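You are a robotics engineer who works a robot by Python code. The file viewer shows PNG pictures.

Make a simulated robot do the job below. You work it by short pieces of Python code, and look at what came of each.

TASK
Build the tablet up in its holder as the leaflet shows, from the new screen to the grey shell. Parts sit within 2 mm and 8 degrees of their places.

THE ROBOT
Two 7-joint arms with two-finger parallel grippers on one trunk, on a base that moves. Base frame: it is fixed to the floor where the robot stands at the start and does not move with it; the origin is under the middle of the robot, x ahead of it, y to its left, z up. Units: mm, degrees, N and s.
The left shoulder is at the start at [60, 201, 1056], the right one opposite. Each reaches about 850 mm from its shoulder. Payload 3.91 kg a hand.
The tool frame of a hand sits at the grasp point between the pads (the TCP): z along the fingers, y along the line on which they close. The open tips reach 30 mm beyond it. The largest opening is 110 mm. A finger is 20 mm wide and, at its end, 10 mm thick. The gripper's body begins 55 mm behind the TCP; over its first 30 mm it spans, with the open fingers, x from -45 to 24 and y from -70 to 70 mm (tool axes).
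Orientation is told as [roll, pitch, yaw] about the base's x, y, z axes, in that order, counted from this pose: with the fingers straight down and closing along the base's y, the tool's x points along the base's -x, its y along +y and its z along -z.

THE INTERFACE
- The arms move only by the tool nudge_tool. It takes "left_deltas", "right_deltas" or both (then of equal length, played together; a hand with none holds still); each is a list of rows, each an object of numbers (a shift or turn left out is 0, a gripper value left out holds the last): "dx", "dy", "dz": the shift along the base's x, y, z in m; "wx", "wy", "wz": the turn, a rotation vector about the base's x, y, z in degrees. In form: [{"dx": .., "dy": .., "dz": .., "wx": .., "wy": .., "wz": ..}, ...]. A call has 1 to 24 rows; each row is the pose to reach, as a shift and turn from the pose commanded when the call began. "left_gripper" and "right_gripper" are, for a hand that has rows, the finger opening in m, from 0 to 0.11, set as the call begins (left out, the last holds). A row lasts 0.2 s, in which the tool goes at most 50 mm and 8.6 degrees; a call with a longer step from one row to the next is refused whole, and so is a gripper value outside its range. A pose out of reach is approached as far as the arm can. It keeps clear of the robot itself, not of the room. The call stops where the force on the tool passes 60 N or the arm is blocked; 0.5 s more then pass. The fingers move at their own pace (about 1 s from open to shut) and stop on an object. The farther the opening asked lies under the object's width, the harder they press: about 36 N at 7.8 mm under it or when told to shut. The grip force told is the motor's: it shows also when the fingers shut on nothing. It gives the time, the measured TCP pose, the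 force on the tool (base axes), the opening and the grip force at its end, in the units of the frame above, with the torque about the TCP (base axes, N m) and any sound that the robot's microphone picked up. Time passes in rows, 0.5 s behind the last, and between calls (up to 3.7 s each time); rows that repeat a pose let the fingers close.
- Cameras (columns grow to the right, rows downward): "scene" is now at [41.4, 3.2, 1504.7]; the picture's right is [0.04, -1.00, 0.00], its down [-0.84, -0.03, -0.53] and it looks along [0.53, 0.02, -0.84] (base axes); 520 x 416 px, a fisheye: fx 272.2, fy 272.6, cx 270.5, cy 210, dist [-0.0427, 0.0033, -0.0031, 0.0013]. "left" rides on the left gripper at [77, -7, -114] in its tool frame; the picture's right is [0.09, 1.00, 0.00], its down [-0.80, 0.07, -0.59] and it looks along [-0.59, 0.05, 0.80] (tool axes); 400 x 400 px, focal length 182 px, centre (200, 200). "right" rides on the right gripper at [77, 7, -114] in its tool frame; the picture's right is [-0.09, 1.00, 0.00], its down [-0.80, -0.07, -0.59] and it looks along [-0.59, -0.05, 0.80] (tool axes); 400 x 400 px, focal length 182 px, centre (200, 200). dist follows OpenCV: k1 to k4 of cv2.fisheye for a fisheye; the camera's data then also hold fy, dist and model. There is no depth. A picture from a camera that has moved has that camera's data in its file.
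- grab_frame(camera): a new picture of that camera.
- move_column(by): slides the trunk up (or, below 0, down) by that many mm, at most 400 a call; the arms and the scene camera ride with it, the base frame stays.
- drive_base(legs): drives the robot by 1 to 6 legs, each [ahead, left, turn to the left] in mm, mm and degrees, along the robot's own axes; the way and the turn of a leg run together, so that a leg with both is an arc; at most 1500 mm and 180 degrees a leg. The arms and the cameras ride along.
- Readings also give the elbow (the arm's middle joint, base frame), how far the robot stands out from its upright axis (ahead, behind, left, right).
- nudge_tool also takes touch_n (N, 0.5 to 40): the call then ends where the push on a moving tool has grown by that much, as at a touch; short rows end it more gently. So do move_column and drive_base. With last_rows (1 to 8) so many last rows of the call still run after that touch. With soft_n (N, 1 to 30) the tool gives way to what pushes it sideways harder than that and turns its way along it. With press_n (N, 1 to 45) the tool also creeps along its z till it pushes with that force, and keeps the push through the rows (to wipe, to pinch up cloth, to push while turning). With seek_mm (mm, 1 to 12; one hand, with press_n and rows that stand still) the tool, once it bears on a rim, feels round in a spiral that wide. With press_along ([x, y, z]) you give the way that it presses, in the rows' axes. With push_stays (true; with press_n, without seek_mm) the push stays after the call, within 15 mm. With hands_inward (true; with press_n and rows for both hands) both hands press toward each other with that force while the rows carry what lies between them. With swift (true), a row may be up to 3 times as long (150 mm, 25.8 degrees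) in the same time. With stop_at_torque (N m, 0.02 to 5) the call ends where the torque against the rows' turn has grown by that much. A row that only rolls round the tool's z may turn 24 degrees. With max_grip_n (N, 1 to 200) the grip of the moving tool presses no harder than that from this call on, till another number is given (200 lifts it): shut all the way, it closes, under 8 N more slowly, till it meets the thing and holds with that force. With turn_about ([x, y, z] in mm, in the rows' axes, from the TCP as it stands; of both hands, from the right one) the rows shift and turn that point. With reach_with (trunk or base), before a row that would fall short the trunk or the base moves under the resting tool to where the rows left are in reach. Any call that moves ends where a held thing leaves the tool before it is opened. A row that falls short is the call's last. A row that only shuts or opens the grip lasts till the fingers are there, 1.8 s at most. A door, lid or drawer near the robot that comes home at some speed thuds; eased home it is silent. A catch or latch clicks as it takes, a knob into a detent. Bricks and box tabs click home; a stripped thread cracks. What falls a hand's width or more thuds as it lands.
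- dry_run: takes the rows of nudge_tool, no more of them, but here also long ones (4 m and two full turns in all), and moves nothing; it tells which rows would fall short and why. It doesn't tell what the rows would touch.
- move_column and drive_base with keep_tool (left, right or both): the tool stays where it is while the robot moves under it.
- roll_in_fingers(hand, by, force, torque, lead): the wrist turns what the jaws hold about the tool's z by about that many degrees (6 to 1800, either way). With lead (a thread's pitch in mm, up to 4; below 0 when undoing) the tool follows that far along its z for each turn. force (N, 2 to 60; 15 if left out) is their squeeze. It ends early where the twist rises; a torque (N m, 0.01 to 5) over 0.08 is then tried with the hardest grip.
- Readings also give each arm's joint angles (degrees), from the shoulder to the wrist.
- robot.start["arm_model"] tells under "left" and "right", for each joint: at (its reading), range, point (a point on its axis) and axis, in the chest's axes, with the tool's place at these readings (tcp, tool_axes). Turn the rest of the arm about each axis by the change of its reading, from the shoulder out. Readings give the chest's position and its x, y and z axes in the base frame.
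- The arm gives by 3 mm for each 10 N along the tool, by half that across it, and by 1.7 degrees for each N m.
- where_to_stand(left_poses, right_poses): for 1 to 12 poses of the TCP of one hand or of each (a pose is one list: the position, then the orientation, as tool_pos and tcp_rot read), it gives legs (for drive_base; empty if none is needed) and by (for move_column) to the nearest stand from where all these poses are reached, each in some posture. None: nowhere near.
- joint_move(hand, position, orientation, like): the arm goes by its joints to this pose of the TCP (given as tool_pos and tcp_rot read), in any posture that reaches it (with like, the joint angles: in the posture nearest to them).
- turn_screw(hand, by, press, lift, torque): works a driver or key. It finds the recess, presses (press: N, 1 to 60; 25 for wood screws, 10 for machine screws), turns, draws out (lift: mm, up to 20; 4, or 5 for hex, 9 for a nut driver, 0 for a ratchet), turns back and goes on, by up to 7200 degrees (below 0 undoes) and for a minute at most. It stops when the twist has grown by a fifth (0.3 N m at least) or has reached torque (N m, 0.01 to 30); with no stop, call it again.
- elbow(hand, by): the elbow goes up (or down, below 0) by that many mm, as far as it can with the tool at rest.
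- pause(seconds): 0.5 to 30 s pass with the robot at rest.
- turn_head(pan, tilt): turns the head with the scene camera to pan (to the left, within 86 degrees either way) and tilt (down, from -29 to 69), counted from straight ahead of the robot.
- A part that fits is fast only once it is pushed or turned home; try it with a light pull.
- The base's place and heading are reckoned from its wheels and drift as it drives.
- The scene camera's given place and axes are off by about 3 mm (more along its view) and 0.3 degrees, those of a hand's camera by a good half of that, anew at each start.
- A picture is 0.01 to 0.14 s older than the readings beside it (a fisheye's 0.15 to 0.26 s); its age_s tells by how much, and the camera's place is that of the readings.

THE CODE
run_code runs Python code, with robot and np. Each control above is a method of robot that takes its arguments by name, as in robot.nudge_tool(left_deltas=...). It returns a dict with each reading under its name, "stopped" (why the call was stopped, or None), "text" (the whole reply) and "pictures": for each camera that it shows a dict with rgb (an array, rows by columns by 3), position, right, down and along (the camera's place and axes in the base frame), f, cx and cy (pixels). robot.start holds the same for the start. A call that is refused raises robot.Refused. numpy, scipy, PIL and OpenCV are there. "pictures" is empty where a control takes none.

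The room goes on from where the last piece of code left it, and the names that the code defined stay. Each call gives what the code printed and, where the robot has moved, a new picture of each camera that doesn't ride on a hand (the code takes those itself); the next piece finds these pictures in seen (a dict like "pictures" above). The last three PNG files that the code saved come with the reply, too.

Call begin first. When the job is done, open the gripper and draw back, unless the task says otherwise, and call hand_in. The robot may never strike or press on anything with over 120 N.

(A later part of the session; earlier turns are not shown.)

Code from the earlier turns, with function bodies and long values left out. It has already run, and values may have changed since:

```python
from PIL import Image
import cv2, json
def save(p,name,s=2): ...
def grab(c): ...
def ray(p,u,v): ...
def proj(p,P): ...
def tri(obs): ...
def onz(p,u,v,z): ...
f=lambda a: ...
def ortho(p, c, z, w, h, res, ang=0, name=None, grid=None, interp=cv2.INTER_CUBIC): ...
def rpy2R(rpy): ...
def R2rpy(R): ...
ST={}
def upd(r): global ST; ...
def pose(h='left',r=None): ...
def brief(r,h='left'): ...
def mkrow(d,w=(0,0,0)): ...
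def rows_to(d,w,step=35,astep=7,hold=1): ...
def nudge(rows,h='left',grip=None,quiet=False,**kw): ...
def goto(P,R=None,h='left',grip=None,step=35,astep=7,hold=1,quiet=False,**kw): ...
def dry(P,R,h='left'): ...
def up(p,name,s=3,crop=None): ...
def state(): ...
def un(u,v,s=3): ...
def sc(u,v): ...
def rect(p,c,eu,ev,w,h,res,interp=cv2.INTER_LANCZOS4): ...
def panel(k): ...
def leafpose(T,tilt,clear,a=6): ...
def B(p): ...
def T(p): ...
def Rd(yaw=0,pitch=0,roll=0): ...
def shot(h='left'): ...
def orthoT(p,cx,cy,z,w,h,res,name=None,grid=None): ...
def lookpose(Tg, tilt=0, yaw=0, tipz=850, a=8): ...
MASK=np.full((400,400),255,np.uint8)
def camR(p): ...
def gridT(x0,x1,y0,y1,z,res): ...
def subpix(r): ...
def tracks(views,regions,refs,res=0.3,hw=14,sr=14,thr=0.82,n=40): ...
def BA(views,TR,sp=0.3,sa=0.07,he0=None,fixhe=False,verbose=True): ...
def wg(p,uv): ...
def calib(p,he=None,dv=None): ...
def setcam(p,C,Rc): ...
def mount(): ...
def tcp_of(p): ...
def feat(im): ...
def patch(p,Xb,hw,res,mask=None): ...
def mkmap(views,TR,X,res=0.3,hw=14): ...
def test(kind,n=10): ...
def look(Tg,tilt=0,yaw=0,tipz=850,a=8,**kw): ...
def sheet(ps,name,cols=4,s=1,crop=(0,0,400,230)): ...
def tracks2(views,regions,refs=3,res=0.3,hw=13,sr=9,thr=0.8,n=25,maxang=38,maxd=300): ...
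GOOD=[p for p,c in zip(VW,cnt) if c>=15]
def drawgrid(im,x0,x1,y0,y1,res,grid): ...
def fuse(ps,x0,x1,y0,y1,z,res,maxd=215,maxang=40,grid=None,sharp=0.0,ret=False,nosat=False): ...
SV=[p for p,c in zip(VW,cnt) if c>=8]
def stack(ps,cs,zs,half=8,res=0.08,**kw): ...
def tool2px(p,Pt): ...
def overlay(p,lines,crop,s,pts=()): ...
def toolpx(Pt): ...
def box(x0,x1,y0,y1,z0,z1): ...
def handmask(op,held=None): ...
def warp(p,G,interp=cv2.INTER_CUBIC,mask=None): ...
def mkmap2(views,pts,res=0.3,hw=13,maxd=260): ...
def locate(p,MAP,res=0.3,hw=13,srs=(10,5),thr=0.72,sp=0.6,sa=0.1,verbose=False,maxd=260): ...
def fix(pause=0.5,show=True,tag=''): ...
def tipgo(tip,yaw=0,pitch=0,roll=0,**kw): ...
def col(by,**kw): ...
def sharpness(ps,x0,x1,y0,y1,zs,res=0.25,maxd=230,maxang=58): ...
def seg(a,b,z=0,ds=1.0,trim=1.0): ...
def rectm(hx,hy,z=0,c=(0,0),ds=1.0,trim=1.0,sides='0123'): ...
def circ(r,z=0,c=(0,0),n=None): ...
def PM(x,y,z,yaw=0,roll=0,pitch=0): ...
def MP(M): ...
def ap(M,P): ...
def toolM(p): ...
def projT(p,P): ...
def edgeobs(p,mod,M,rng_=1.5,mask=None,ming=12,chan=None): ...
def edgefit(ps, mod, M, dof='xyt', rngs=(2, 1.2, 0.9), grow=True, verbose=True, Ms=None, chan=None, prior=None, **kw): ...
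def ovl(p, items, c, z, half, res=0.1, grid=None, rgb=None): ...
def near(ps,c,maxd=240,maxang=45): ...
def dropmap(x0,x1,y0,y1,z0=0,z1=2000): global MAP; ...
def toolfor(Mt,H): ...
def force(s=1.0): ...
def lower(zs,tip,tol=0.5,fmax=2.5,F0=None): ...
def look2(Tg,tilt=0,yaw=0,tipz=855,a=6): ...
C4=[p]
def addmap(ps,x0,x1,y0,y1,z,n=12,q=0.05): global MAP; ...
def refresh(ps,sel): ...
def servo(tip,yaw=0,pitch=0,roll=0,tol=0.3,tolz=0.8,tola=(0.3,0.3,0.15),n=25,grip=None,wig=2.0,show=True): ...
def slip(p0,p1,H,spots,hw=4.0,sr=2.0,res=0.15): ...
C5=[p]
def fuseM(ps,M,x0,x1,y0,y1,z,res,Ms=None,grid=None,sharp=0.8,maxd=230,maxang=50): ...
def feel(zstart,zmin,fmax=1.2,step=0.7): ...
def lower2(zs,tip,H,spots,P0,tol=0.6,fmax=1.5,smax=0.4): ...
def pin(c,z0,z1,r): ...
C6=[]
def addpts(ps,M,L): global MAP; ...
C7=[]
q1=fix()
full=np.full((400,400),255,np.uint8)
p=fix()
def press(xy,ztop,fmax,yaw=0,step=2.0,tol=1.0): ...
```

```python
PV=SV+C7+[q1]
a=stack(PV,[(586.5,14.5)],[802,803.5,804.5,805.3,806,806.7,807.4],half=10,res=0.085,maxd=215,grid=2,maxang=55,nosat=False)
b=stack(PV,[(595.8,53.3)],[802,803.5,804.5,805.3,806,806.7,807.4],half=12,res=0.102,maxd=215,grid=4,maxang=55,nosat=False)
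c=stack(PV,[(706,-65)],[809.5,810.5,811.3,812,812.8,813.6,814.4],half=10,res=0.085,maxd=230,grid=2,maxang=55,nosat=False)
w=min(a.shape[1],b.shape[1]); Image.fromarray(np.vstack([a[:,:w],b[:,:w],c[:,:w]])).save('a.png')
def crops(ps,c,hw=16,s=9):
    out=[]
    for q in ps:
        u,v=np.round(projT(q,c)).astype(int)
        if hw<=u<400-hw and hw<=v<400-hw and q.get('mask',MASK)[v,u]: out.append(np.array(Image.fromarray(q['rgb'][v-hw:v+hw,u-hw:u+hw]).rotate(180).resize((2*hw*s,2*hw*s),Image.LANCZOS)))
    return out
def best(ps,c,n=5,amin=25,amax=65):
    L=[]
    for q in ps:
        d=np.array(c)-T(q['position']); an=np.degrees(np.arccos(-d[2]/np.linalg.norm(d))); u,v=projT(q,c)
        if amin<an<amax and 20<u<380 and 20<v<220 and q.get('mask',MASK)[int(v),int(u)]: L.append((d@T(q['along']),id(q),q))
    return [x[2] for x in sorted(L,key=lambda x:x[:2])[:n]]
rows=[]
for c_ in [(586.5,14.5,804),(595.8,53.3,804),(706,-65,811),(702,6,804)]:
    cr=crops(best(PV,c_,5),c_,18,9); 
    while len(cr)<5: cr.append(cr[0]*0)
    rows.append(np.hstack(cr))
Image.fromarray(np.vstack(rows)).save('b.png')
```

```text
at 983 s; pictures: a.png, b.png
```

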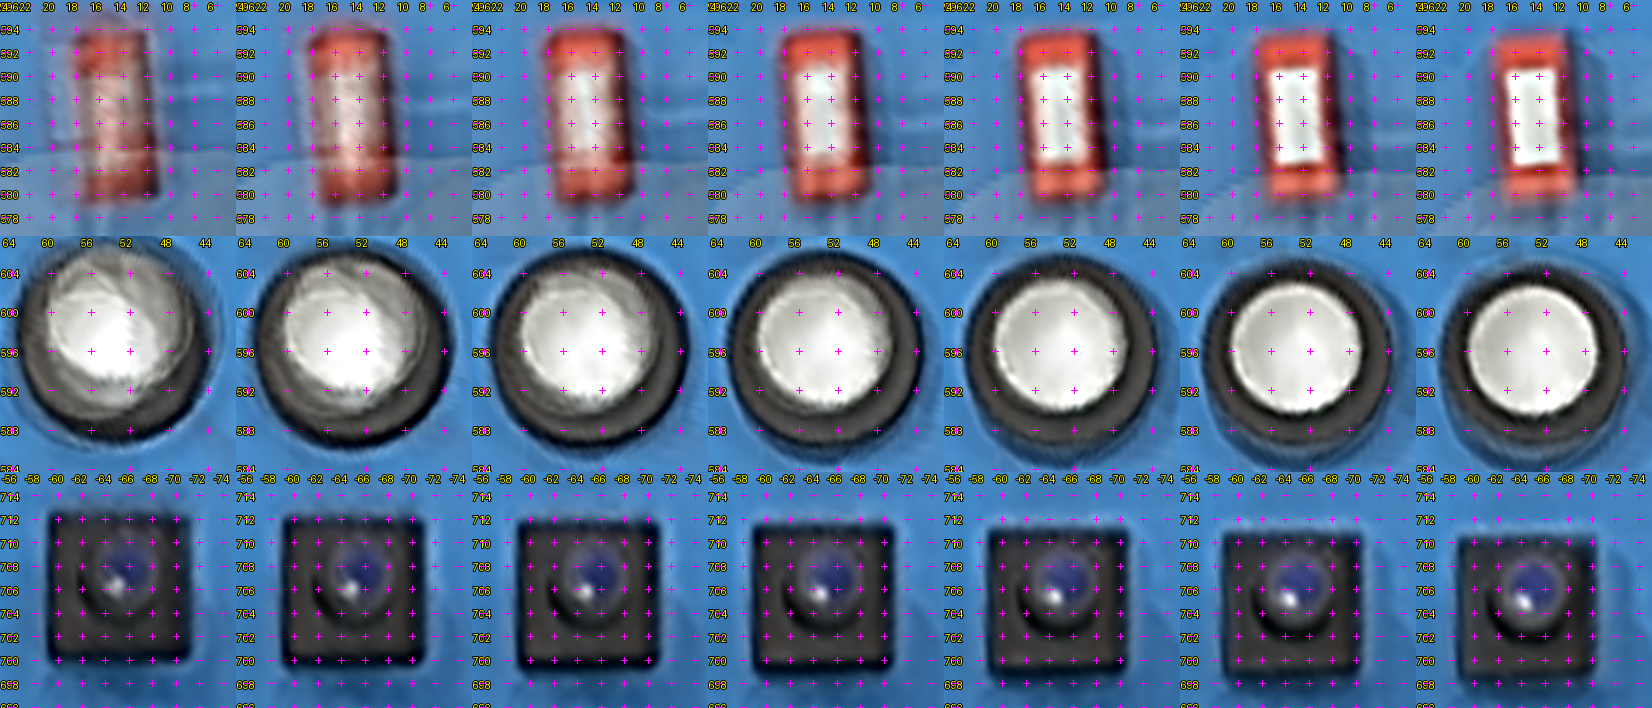

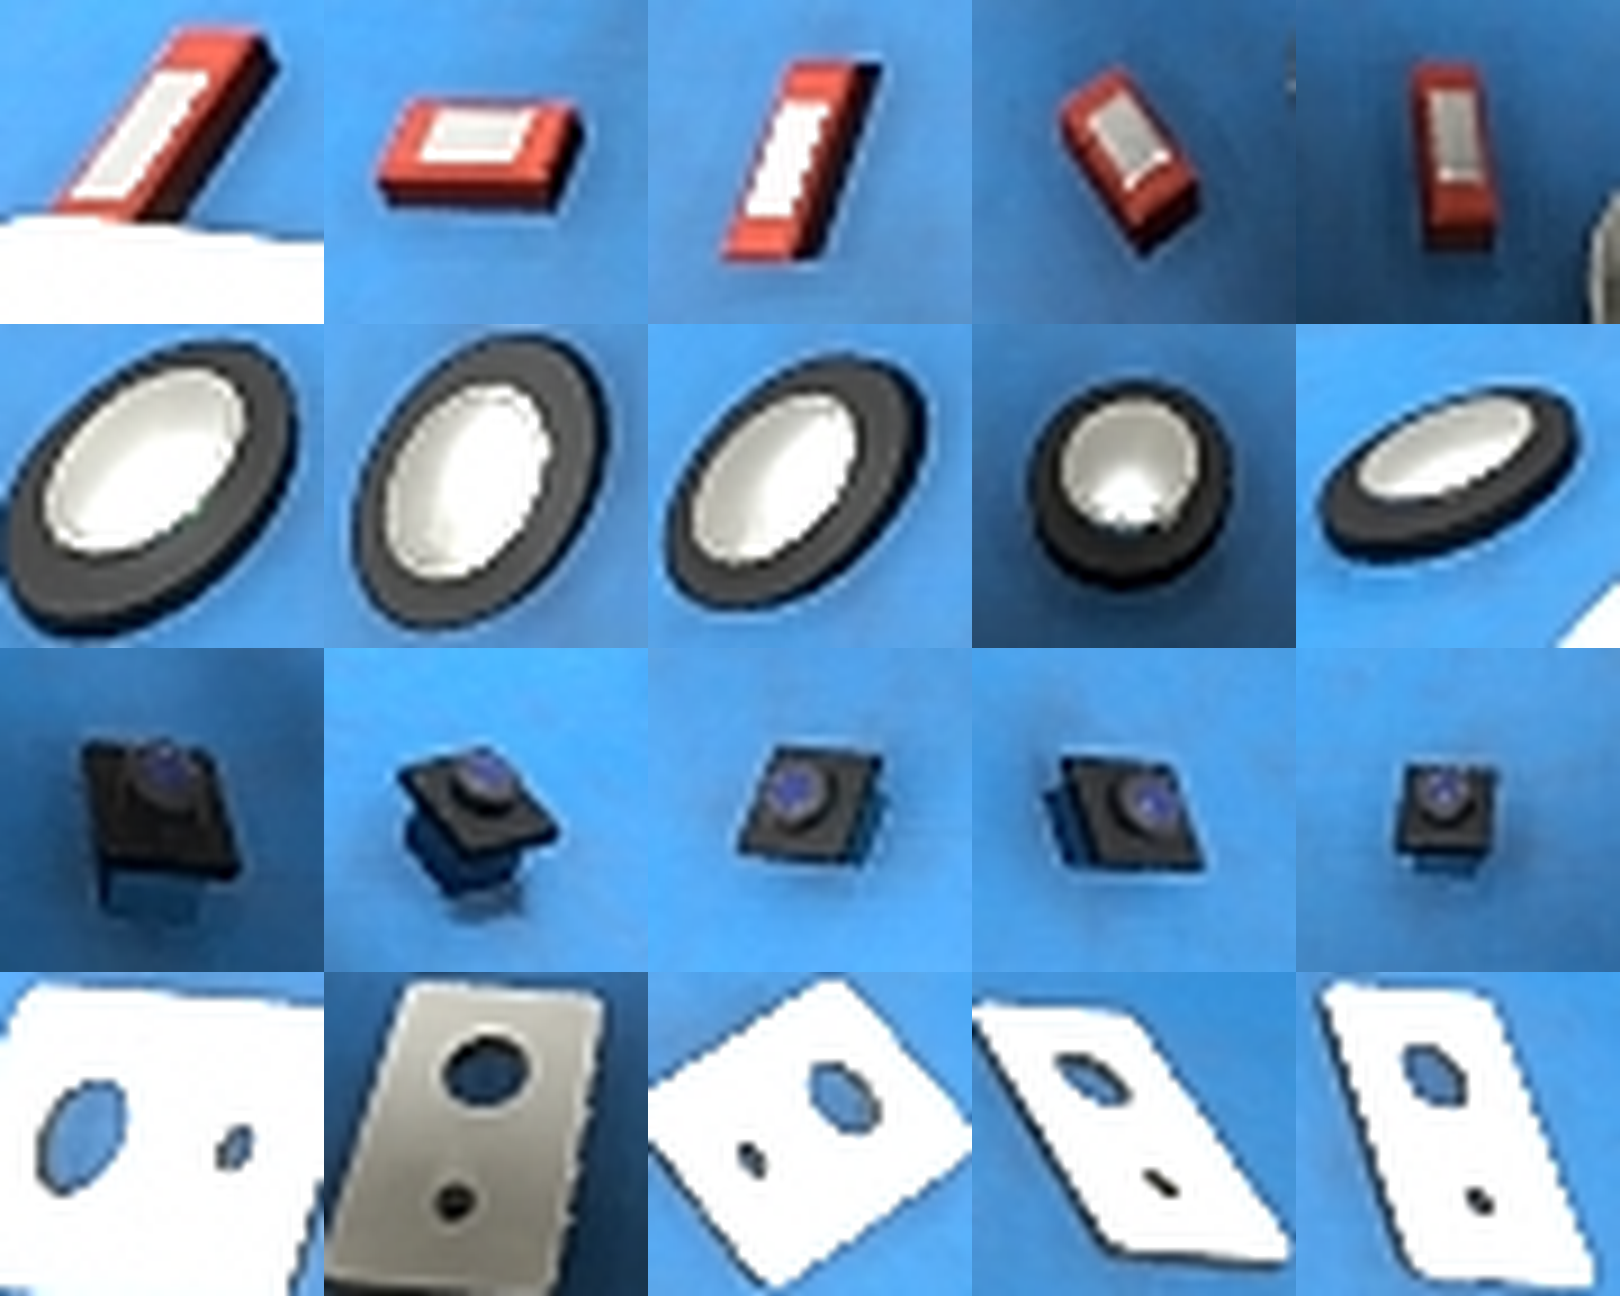

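```python
ps=near(PV,[586.6,14.3,806],215,45); print(len(ps))
mPl=rectm(4,2,trim=.6,ds=.5)
Mpl=edgefit(ps,mPl,PM(586.7,14.2,807,3.5),'xytzab',grow=False,chan=[0,-1,-.5],rngs=(1,.8,.7))
mSw=rectm(7,3,trim=.8,ds=.5)
Msw=edgefit(ps,mSw,PM(586.7,14.2,806.3,3.5),'xytzab',grow=False,chan=[-1,0,0],rngs=(1,.8,.7))
ya=MP(Mpl)[3]; c_=ap(Mpl,[5.4,0,0])
tipgo([560,-40,850],quiet=True,grip=12,step=15)
tipgo([c_[0]+3,c_[1],848],yaw=ya,quiet=True,step=20)
p=servo([c_[0],c_[1],840],yaw=ya,tol=1,tolz=1.5)
col(-28,touch_n=3)
p=servo([c_[0],c_[1],810],yaw=ya,tol=(0.5,0.3),tola=(.2,.2,.5))
up(p,'a.png',8,(130,110,290,210))
```

```text
19
  fit n 587 mad 0.10 {'a': -0.03, 'b': -0.02} [586.6   14.54 807.33   4.27   0.     0.  ]
  fit n 805 mad 0.22 {'a': -0.36, 'b': -0.31} [586.66  14.4  806.4    5.06   0.     0.  ]
servo it 3 n 41 e 0.17 tip [591.65  14.32 840.97] err [ 0.34  0.62 -0.97] [0.01 0.24 4.36] F [ 0.2 -0.7 -0.6] open 12.0
servo it 14 n 20 e 0.16 tip [591.76  14.86 810.26] err [ 0.22  0.08 -0.26] [ 0.11 -0.05  4.51] F [ 0.2  0.4 -0.1] open 12.0
at 1006 s; pictures: scene, a.png
```

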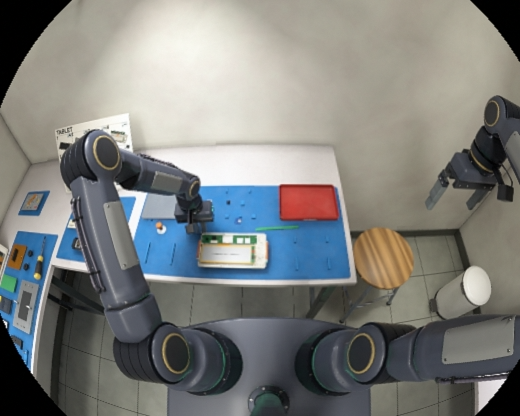

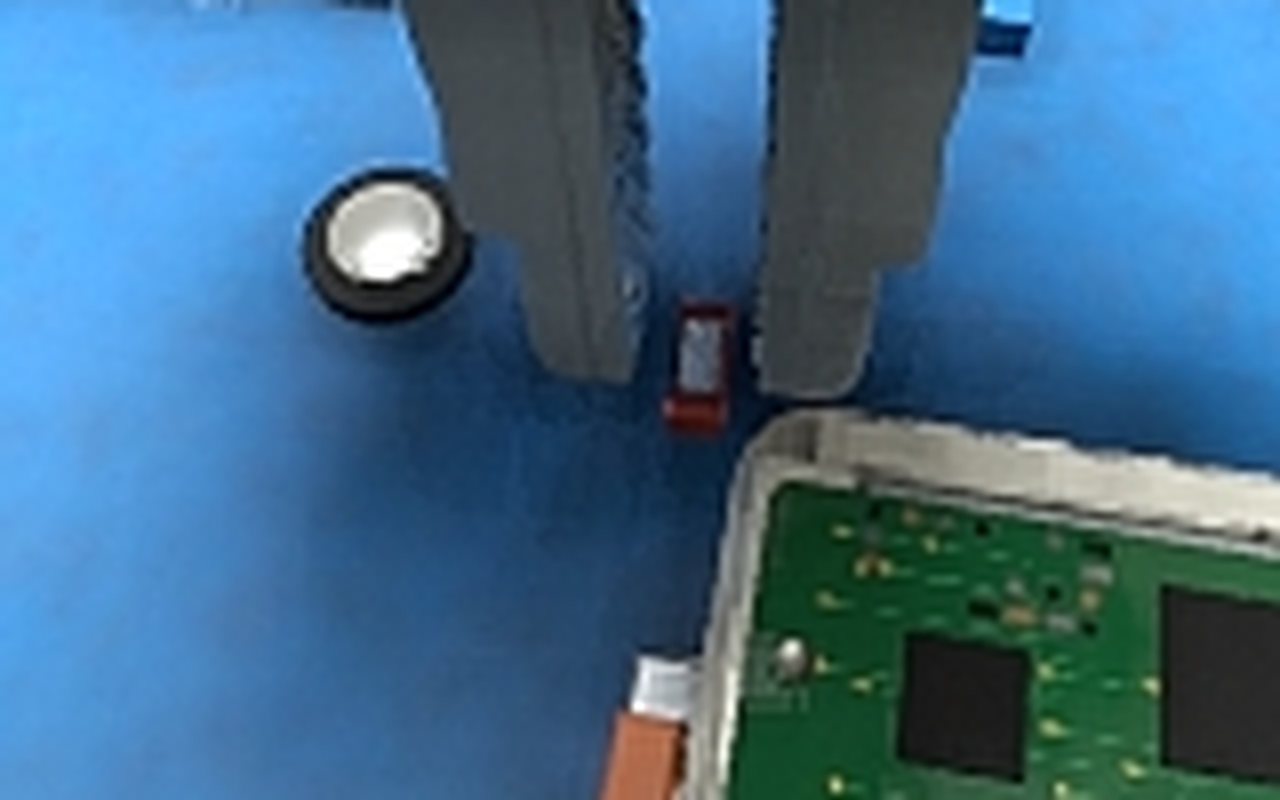

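```python
def colto(z,tol=0.25,n=5):
    p=fix(pause=0,show=False)
    for i in range(n):
        d=z-p['tip'][2]
        if abs(d)<tol: break
        r=col(d,touch_n=3); p=fix(show=False)
        if r['stopped']: break
    print('colto',p['tip'].round(2),R2rpy(p['R']).round(2),'F',p['F'].round(1),'n',p['nloc']); return p
p=colto(804.3); Pb=p
M0=edgefit(p,mPl,Mpl,'xyt',grow=True,chan=[0,-1,-.5],rngs=(1,.8,.7),mask=full)
nudge([mkrow((0,0,0))]*12,grip=3.5,max_grip_n=9); p=fix(); Pg=p
M=edgefit(p,mPl,Mpl,'xyt',grow=True,chan=[0,-1,-.5],rngs=(1,.8,.7),mask=full); H=np.linalg.inv(toolM(p))@M; print(MP(H).round(2))
r=col(4); p=fix(); H2=edgefit(p,mPl,H,'xyt',Ms=[toolM(p)],grow=True,chan=[0,-1,-.5],rngs=(1,.8,.7),mask=full); print(ST['left_finger_force'])
Image.fromarray(np.hstack([overlay(q,[],(180,135,220,185),13) for q in (Pb,Pg,p)])).save('a.png')
```

```text
colto [591.73  14.81 804.47] [ 0.15 -0.01  4.53] F [0.3 0.5 0.2] n 19
  fit n 40 mad 0.06 {'g': 0.12} [586.45  14.59 807.33   7.52   0.     0.  ]
t=1011 pos [563.4, 182.0, 835.8] rot [0.3, 0.1, 20.9] F [0.2, 0.3, 1.9] T [0.0, 0.02, -0.01] open 5.4 grip 8.3 stop=None left joints allow a turn about the tool's z of: [220.0, -220.0]
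 n 20 e 0.19 tip [592.41  14.58 804.68] [0.21 0.24 4.47] read [591.7  15.5 805.8] F [ 0.6 -0.3  1.6] open 5.4
  fit n 35 mad 0.08 {'g': 0.08} [586.31  14.23 807.33   8.13   0.     0.  ]
[  6.11   0.13  27.38 176.34 179.77   0.22]
 n 24 e 0.16 tip [592.03  14.94 807.75] [0.2  0.19 4.47] read [591.8  14.3 807.7] F [-0.5  0.5  0.2] open 5.4
  fit n 34 mad 0.04 {'g': 0.05} [  5.98   0.15  27.38 175.72 179.77   0.22]
8.6
at 1013 s; pictures: scene, a.png
```

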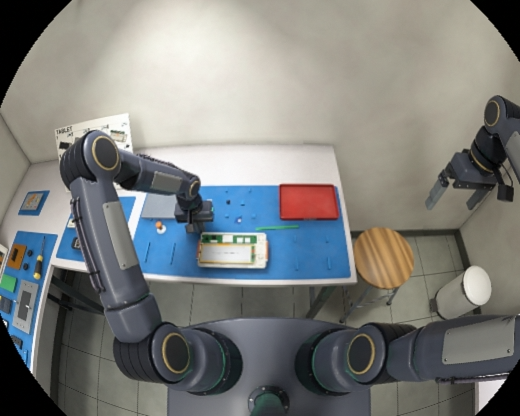

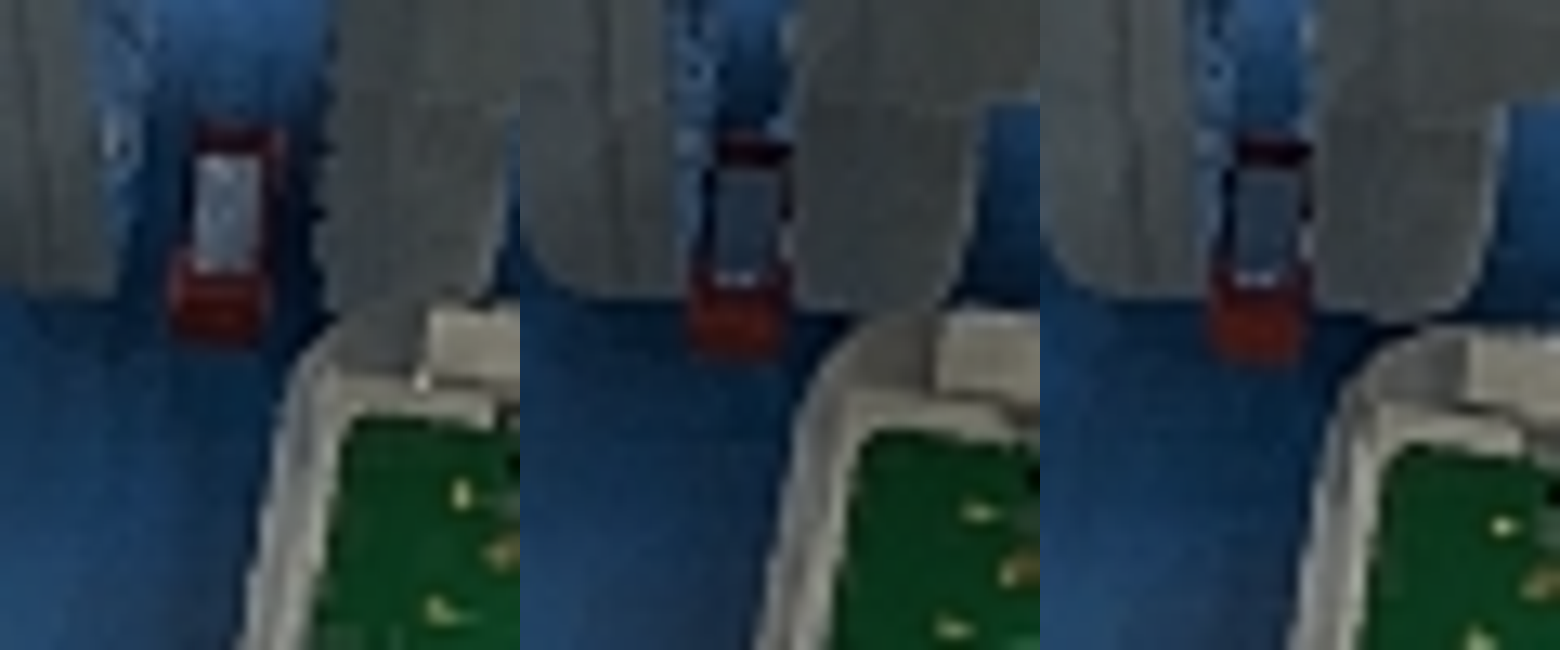

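```python
FA=GOOD+C4+C5+C6
def symc(c,z,hx,hy,res=0.1):
    a=fuse(FA,c[0]-hx-1.5,c[0]+hx+1.5,c[1]-hy-1.5,c[1]+hy+1.5,z,res,maxd=190,maxang=42,nosat=True).astype(np.float32).mean(2)
    a=cv2.GaussianBlur(a,(0,0),1.5)-cv2.GaussianBlur(a,(0,0),12); a=np.maximum(a,0)
    t=a[15:-15,15:-15][::-1,::-1].copy(); s=subpix(cv2.matchTemplate(a,t,cv2.TM_CCOEFF_NORMED))
    ci=(a.shape[0]-1)/2+(s[0]-15)/2; cj=(a.shape[1]-1)/2+(s[1]-15)/2
    return round(c[0]+hx+1.5-ci*res,2),round(c[1]+hy+1.5-cj*res,2),round(s[2],2)
for z in (830.2,830.5,830.8): print('switch',z,symc((495.5,-181.6),z,5.5,9.6))
for z in (830.7,831,831.3): print('ring',z,symc((476.5,-181.4),z,12,11.8))
for z in (830.8,831.1,831.4): print('camera',z,symc((553.9,-181.6),z,8.8,8.6))
dropmap(577,596,8,22,800,812)
H=PM(5.9,0.15,27.35,180,180,0); HELD=ap(H,box(-8.5,8.5,-4,4,-6,1))
tip,e=toolfor(PM(495.5,-181.6,828.3+5.4,-90.17),H); print(tip,e)
r=col(42)
tipgo([540,-100,852],yaw=-45,quiet=True,step=15,astep=5)
tipgo([tip[0],tip[1],850],yaw=e[2],quiet=True,step=15,astep=5); brief(ST); print(ST['left_joint angles'])
p=servo([tip[0],tip[1],842],yaw=e[2],tol=1,tolz=1.5)
up(p,'a.png',8,(110,110,290,210))
```

```text
switch 830.2 (np.float64(495.5), np.float64(-181.46), 0.95)
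switch 830.5 (np.float64(495.48), np.float64(-181.45), 0.95)
switch 830.8 (np.float64(495.45), np.float64(-181.46), 0.95)
ring 830.7 (np.float64(476.49), np.float64(-181.26), 0.94)
ring 831 (np.float64(476.49), np.float64(-181.26), 0.95)
ring 831.3 (np.float64(476.49), np.float64(-181.26), 0.94)
camera 830.8 (np.float64(554.23), np.float64(-181.54), 0.92)
camera 831.1 (np.float64(554.13), np.float64(-181.56), 0.93)
camera 831.4 (np.float64(554.02), np.float64(-181.59), 0.94)
map 163 158
[ 495.33249503 -187.49952897  831.05      ] [  0.     0.   -90.17]
t=1021 pos [526.4, -39.2, 879.3] rot [-0.4, -0.2, -73.6] F [0.2, 0.3, 0.1] T [0.0, 0.01, 0.0] open 5.4 grip 8.9 stop=None left joints allow a turn about the tool's z of: [170.0, -290.0]
[-11.5, 58.5, 16.1, 109.5, -60.0, 37.9, -12.9]
servo it 9 n 59 e 0.18 tip [ 494.64 -187.73  841.4 ] err [0.69 0.23 0.6 ] [ -0.02   0.04 -90.03] F [ 0.9  0.  -0.1] open 5.4
at 1030 s; pictures: scene, a.png
```

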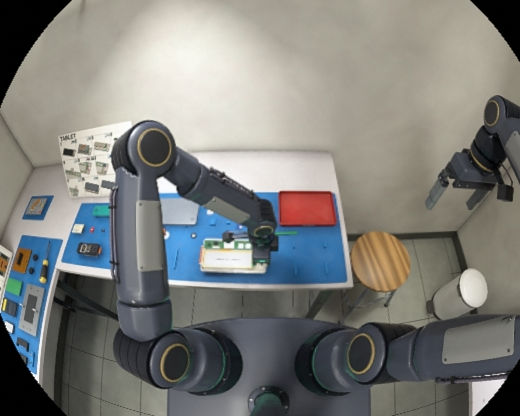

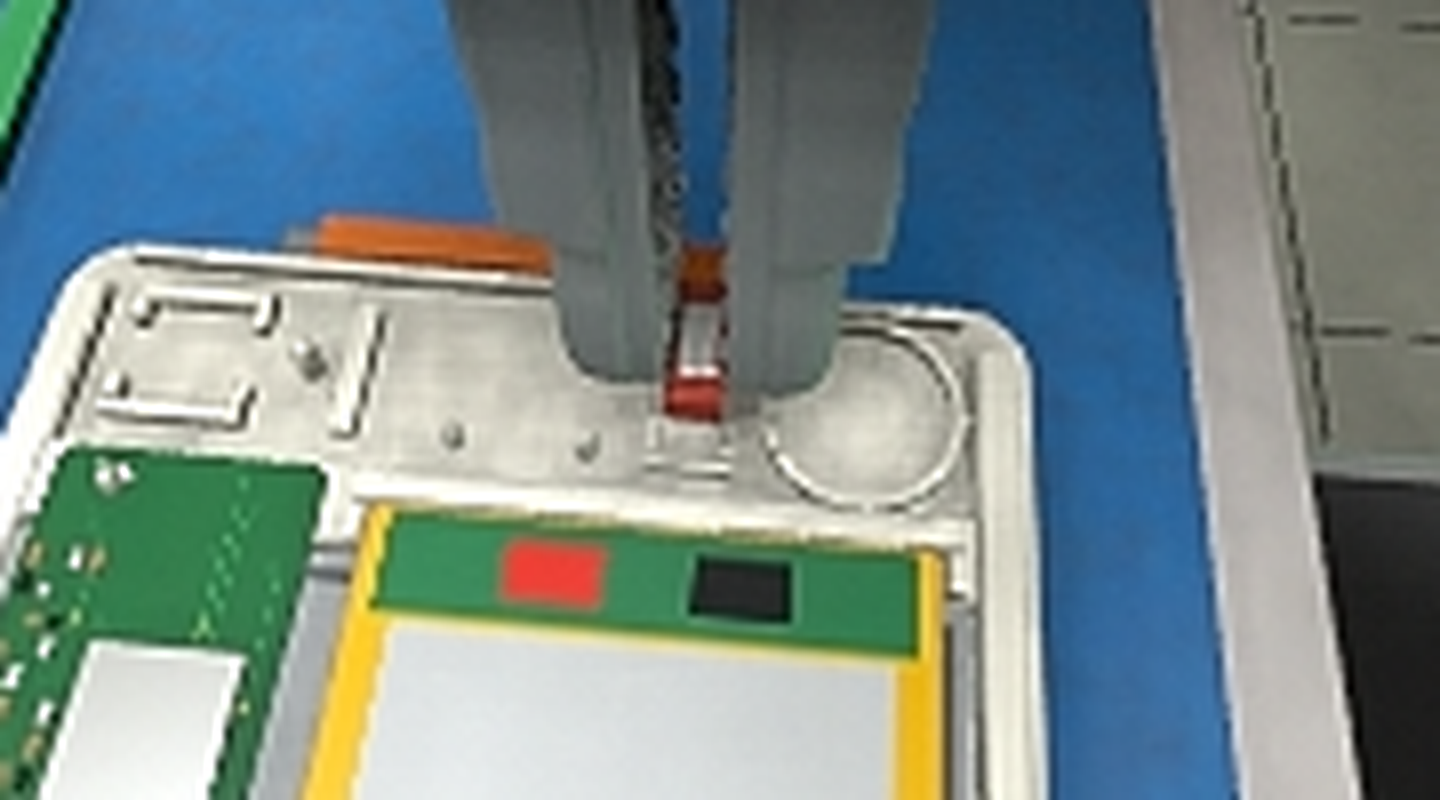

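```python
H2=edgefit(p,mPl,H,'xy',Ms=[toolM(p)],grow=True,chan=[0,-1,-.5],rngs=(1,.8,.7),mask=full)
tip,e=toolfor(PM(495.48,-181.47,828.3+5.4,-90.17),H); print(tip)
FRm=np.vstack([rectm(4.2,8.4,830.5,(495.48,-181.46),ds=.7,trim=0)[:,:3],circ(11,831,(476.49,-181.26))[:,:3],[[507.1,-174.5,831.9],[522.1,-174.5,831.9],[540,-181.5,833.3]],rectm(7.5,7.3,831.1,(554.0,-181.57),ds=.7,trim=0)[:,:3]])
a=ovl(p,[(FRm,(255,0,0))],(510,-180),830.5,(50,18),0.09)
p=servo([tip[0],tip[1],834.6],yaw=e[2],tol=0.22,tolz=0.6,tola=(.25,.25,.5))
b=ovl(p,[(FRm,(255,0,0)),(ap(toolM(p)@H,np.vstack([rectm(4,2,0,ds=.5,trim=0),rectm(7,3,-5.4,ds=.5,trim=0,sides='2')])[:,:3]),(0,255,0))],(510,-180),830.5,(50,18),0.09)
Image.fromarray(np.hstack([a,b])).save('a.png')
```

```text
fit n 40 mad 0.16 {'g': 0.01} [  6.11   0.19  27.35 180.   180.     0.  ]
[ 495.31249503 -187.36952897  831.05      ]
servo gave up
servo it 24 n 56 e 0.17 tip [ 496.3  -187.47  834.8 ] err [-0.99  0.1  -0.2 ] [ -0.38  -0.03 -90.25] F [ 0.8  0.3 -0.3] open 5.4
at 1053 s; pictures: scene, a.png
```

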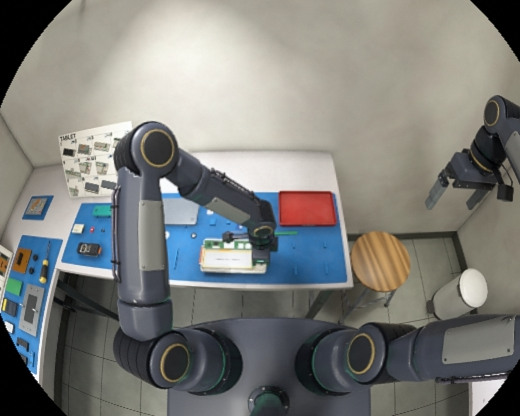

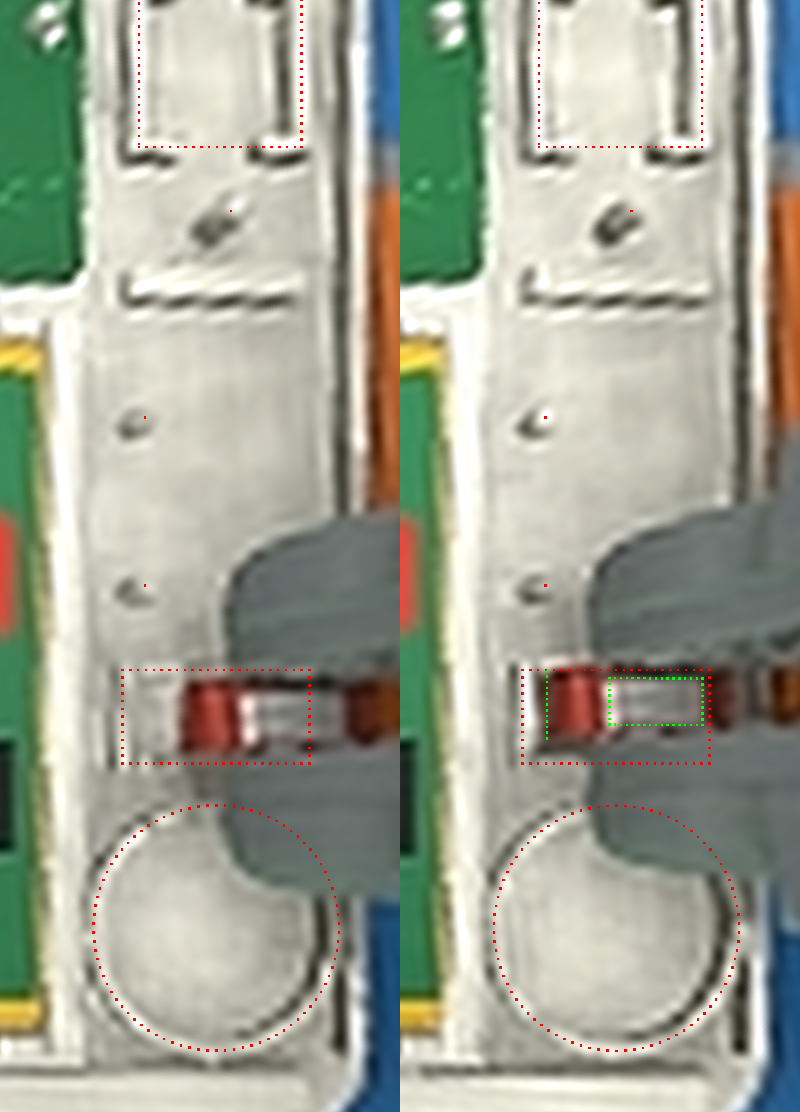

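```python
H=PM(6.0,0.17,27.35,180,180,0); tip,e=toolfor(PM(495.48,-181.47,828.3+5.4,-90.17),H)
def insert(tip,e,zh,zd,tol=0.25,tola=(.5,.5,.7),tries=5,okerr=0.55,fmax=1.2,wig=2.0):
    for k in range(tries):
        p=servo([tip[0],tip[1],zh],roll=e[0],pitch=e[1],yaw=e[2],tol=tol,tolz=0.9,tola=tola,n=40,wig=wig)
        F0=force(0.8); r=col(zd-p['tip'][2],touch_n=2.0); F=force(0.8)-F0; p=fix(pause=0,show=False); er=p['tip'][:2]-tip[:2]
        print(' down: tip',p['tip'].round(2),'err',er.round(2),R2rpy(p['R']).round(2),'dF',F.round(1),'open',p['open'])
        if r['stopped'] or F[2]>fmax or abs(er).max()<okerr: break
        col(zh-p['tip'][2])
    return p
p=insert(tip,e,834.7,832.3)
H2=edgefit(p,mPl,H,'xy',Ms=[toolM(p)],grow=True,chan=[0,-1,-.5],rngs=(1,.8,.7),mask=full)
up(p,'a.png',12,(150,125,250,195))
```

```text
servo it 11 n 56 e 0.17 tip [ 495.48 -187.34  834.94] err [-0.19 -0.13 -0.24] [ -0.06  -0.34 -90.32] F [ 0.1 -0.1  0.1] open 5.4
col stopped: the force on the tool changed by as much as was asked; the commanded pose is now the measured one
 down: tip [ 495.1  -187.87  833.2 ] err [-0.19 -0.4 ] [ -0.1   -0.26 -90.35] dF [0.2 1.1 0.1] open 5.4
  fit n 40 mad 0.15 {'g': 0.01} [  6.13   0.2   27.35 180.   180.     0.  ]
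at 1066 s; pictures: scene, a.png
```

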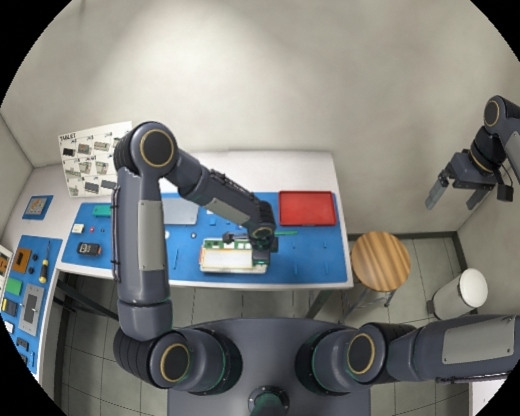

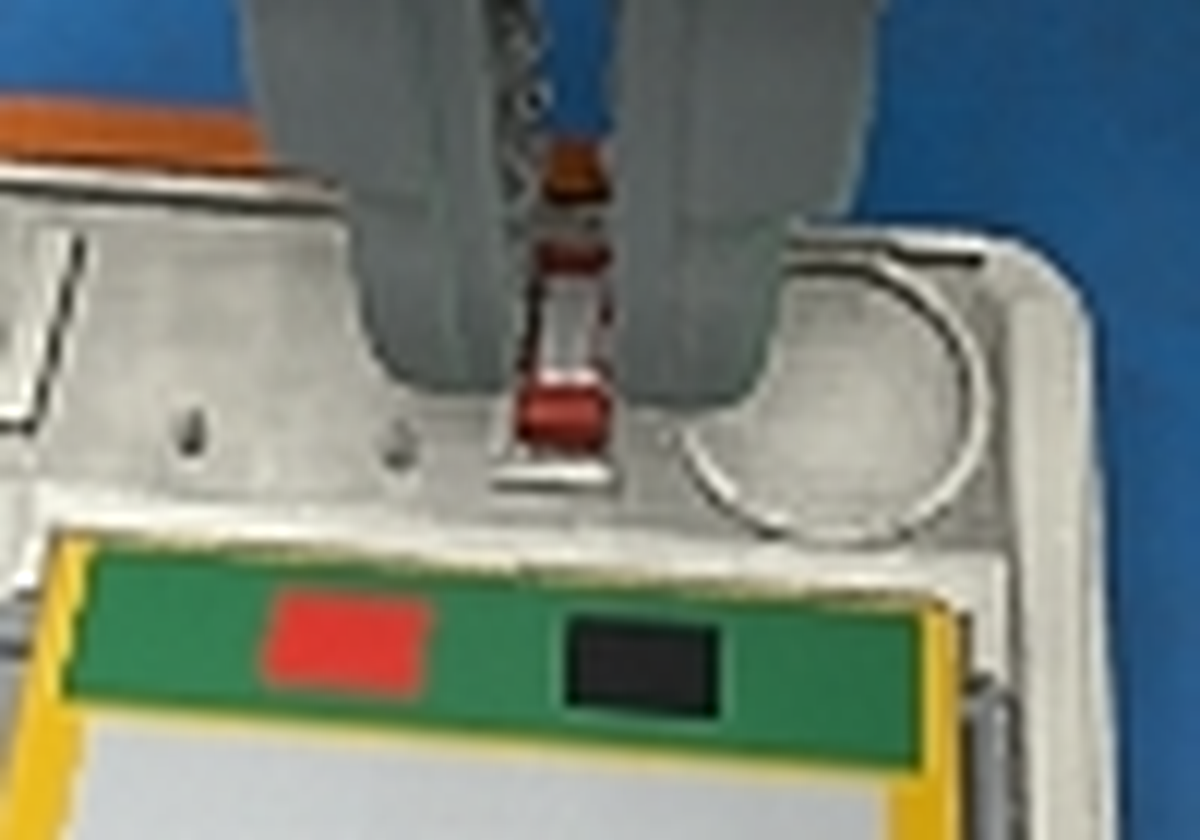

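```python
col(1.8)
tip2=tip+[0,0.25,0]
p=insert(tip2,e,834.6,832.2)
H2=edgefit(p,mPl,H,'xy',Ms=[toolM(p)],grow=True,chan=[0,-1,-.5],rngs=(1,.8,.7),mask=full)
up(p,'a.png',12,(150,125,250,195))
```

```text
servo it 3 n 57 e 0.16 tip [ 495.36 -187.27  835.47] err [-0.06  0.05 -0.87] [ -0.09   0.21 -90.29] F [-0.2 -0.8 -0.7] open 5.4
 down: tip [ 495.02 -187.23  832.68] err [-0.28 -0.01] [ -0.13   0.21 -90.3 ] dF [ 0.2  0.1 -0.3] open 5.4
  fit n 40 mad 0.14 {'g': -0.01} [  6.12   0.21  27.35 180.   180.     0.  ]
at 1073 s; pictures: scene, a.png
```

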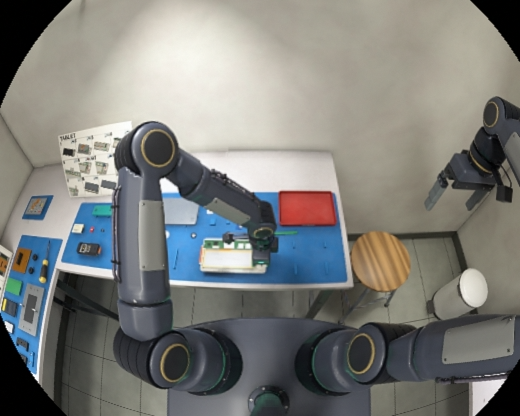

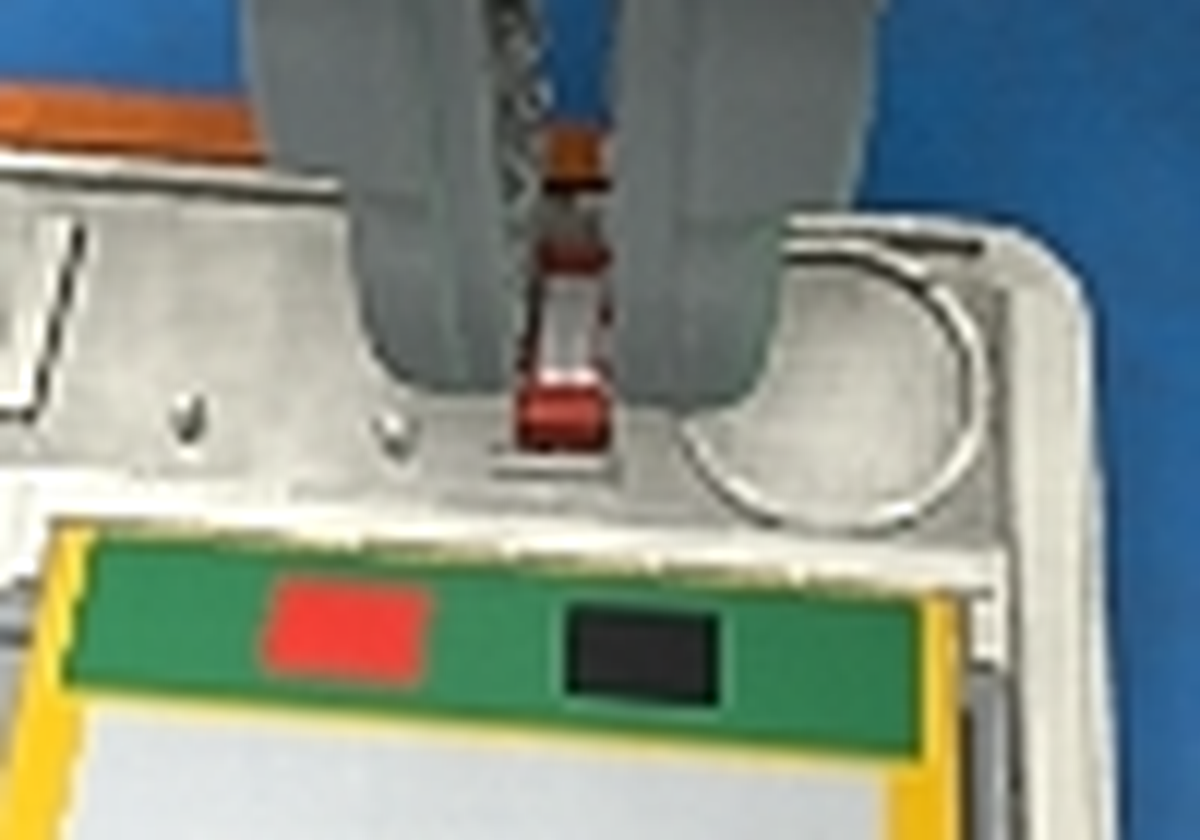

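```python
p=feel(833,830.7,fmax=1.5,step=0.8)
H2=edgefit(p,mPl,H,'xy',Ms=[toolM(p)],grow=True,chan=[0,-1,-.5],rngs=(1,.8,.7),mask=full)
up(p,'a.png',12,(150,125,250,195))
```

```text
tip [ 495.05 -187.25  832.69] [ -0.13   0.2  -90.29] dF [-0.1 -0.4 -0.1] Tq [-0.02  0.01  0.  ] n 54
 tip [ 495.39 -187.28  831.6 ] [ -0.15   0.23 -90.33] dF [-0.1  0.1  0.5] Tq [ 0.04 -0.    0.02] n 56
 tip [ 495.32 -187.64  831.51] [ -0.09   0.27 -90.29] dF [0.6 1.4 2.2] Tq [ 0.03 -0.04  0.01] n 55
  fit n 40 mad 0.13 {'g': 0.01} [  6.14   0.23  27.35 180.   180.     0.  ]
at 1077 s; pictures: scene, a.png
```

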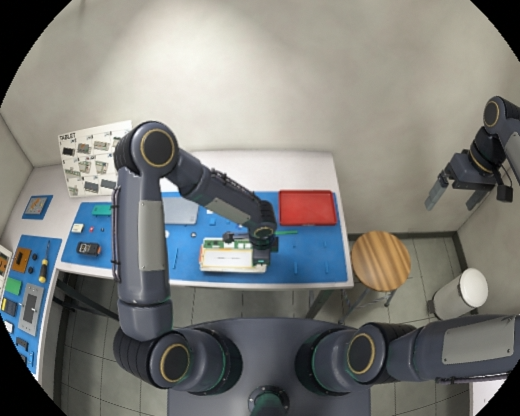

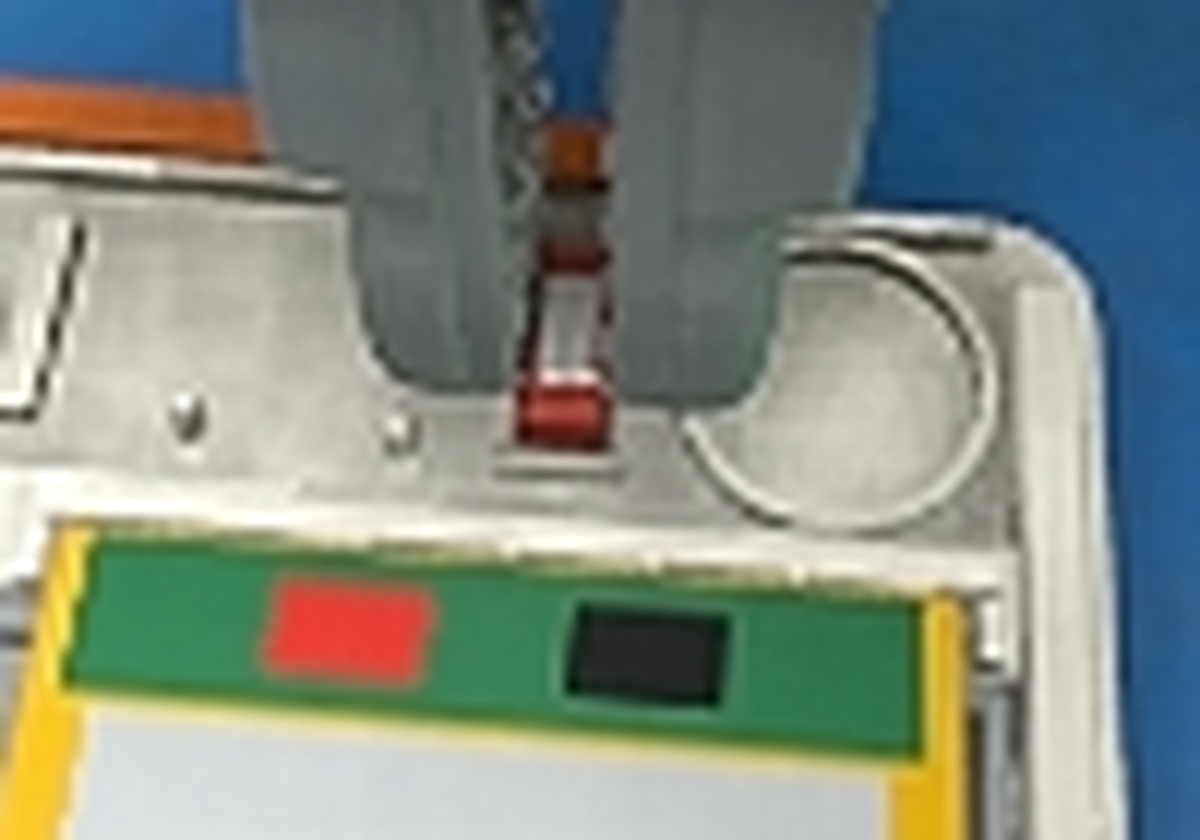

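```python
r=nudge([mkrow((0,0,0))]*6,grip=9.5); HELD=None
col(9); p=fix()
M=edgefit(p,mPl,PM(495.48,-181.47,833.7,-90.17),'xy',grow=True,chan=[0,-1,-.5],rngs=(1,.8,.7),mask=full)
up(p,'a.png',12,(150,115,250,195))
nudge([mkrow((0,0,0))]*6,grip=0,max_grip_n=14,quiet=True)
p=servo([495.4,-185,837.5],yaw=-90.17,tol=0.8,tolz=1,tola=(.3,.3,.7))
p=feel(834.8,832.5,fmax=5,step=0.9)
col(12); nudge([mkrow((0,0,0))]*6,grip=40,quiet=True); p=fix()
M=edgefit(p,mPl,PM(495.48,-181.47,833.7,-90.17),'xy',grow=True,chan=[0,-1,-.5],rngs=(1,.8,.7),mask=full)
up(p,'b.png',12,(150,115,250,195))
```

```text
t=1080 pos [529.1, -38.4, 862.0] rot [0.0, 0.2, -73.5] F [-0.9, -0.2, 1.9] T [-0.02, 0.01, 0.0] open 12.2 grip 0.1 stop=None left joints allow a turn about the tool's z of: [170.0, -290.0]
 n 57 e 0.21 tip [ 495.25 -187.44  835.91] [ -0.2    0.29 -90.09] read [ 497.2 -186.1  835.4] F [ 0.1 -0.2 -0.5] open 12.2
  fit n 40 mad 0.06 {'g': 0.04} [ 495.33 -181.6   833.7   -90.17    0.      0.  ]
servo it 3 n 60 e 0.19 tip [ 495.63 -185.    837.14] err [-0.23 -0.    0.36] [  0.05   0.03 -90.56] F [ 0.8 -0.5 -0.1] open 0.0
 tip [ 495.38 -185.44  834.91] [  0.06   0.03 -90.54] dF [ 0.5  0.2 -0.2] Tq [ 0.01  0.02 -0.03] n 59
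 tip [ 495.29 -185.07  834.33] [  0.09  -0.07 -90.51] dF [ 0.1  0.  -0.1] Tq [0.02 0.   0.  ] n 54
 tip [ 495.21 -185.44  833.99] [  0.08   0.05 -90.54] dF [-0.1  0.9  3.4] Tq [0.06 0.   0.  ] n 57
 tip [ 495.35 -185.46  834.  ] [ -0.02  -0.01 -90.55] dF [-1.   0.7  3.7] Tq [-0.    0.06  0.05] n 56
 tip [ 495.44 -185.5   833.9 ] [  0.11  -0.03 -90.54] dF [-0.4  0.   7.1] Tq [-0.02  0.01 -0.01] n 57
 n 54 e 0.18 tip [ 495.63 -185.04  837.45] [ -0.     0.08 -90.56] read [ 497.1 -183.8  837.6] F [-0.1 -0.4  0.6] open 40.2
  fit n 40 mad 0.08 {'g': -0.13} [ 495.62 -181.61  833.7   -90.17    0.      0.  ]
at 1098 s; pictures: scene, a.png, b.png
```

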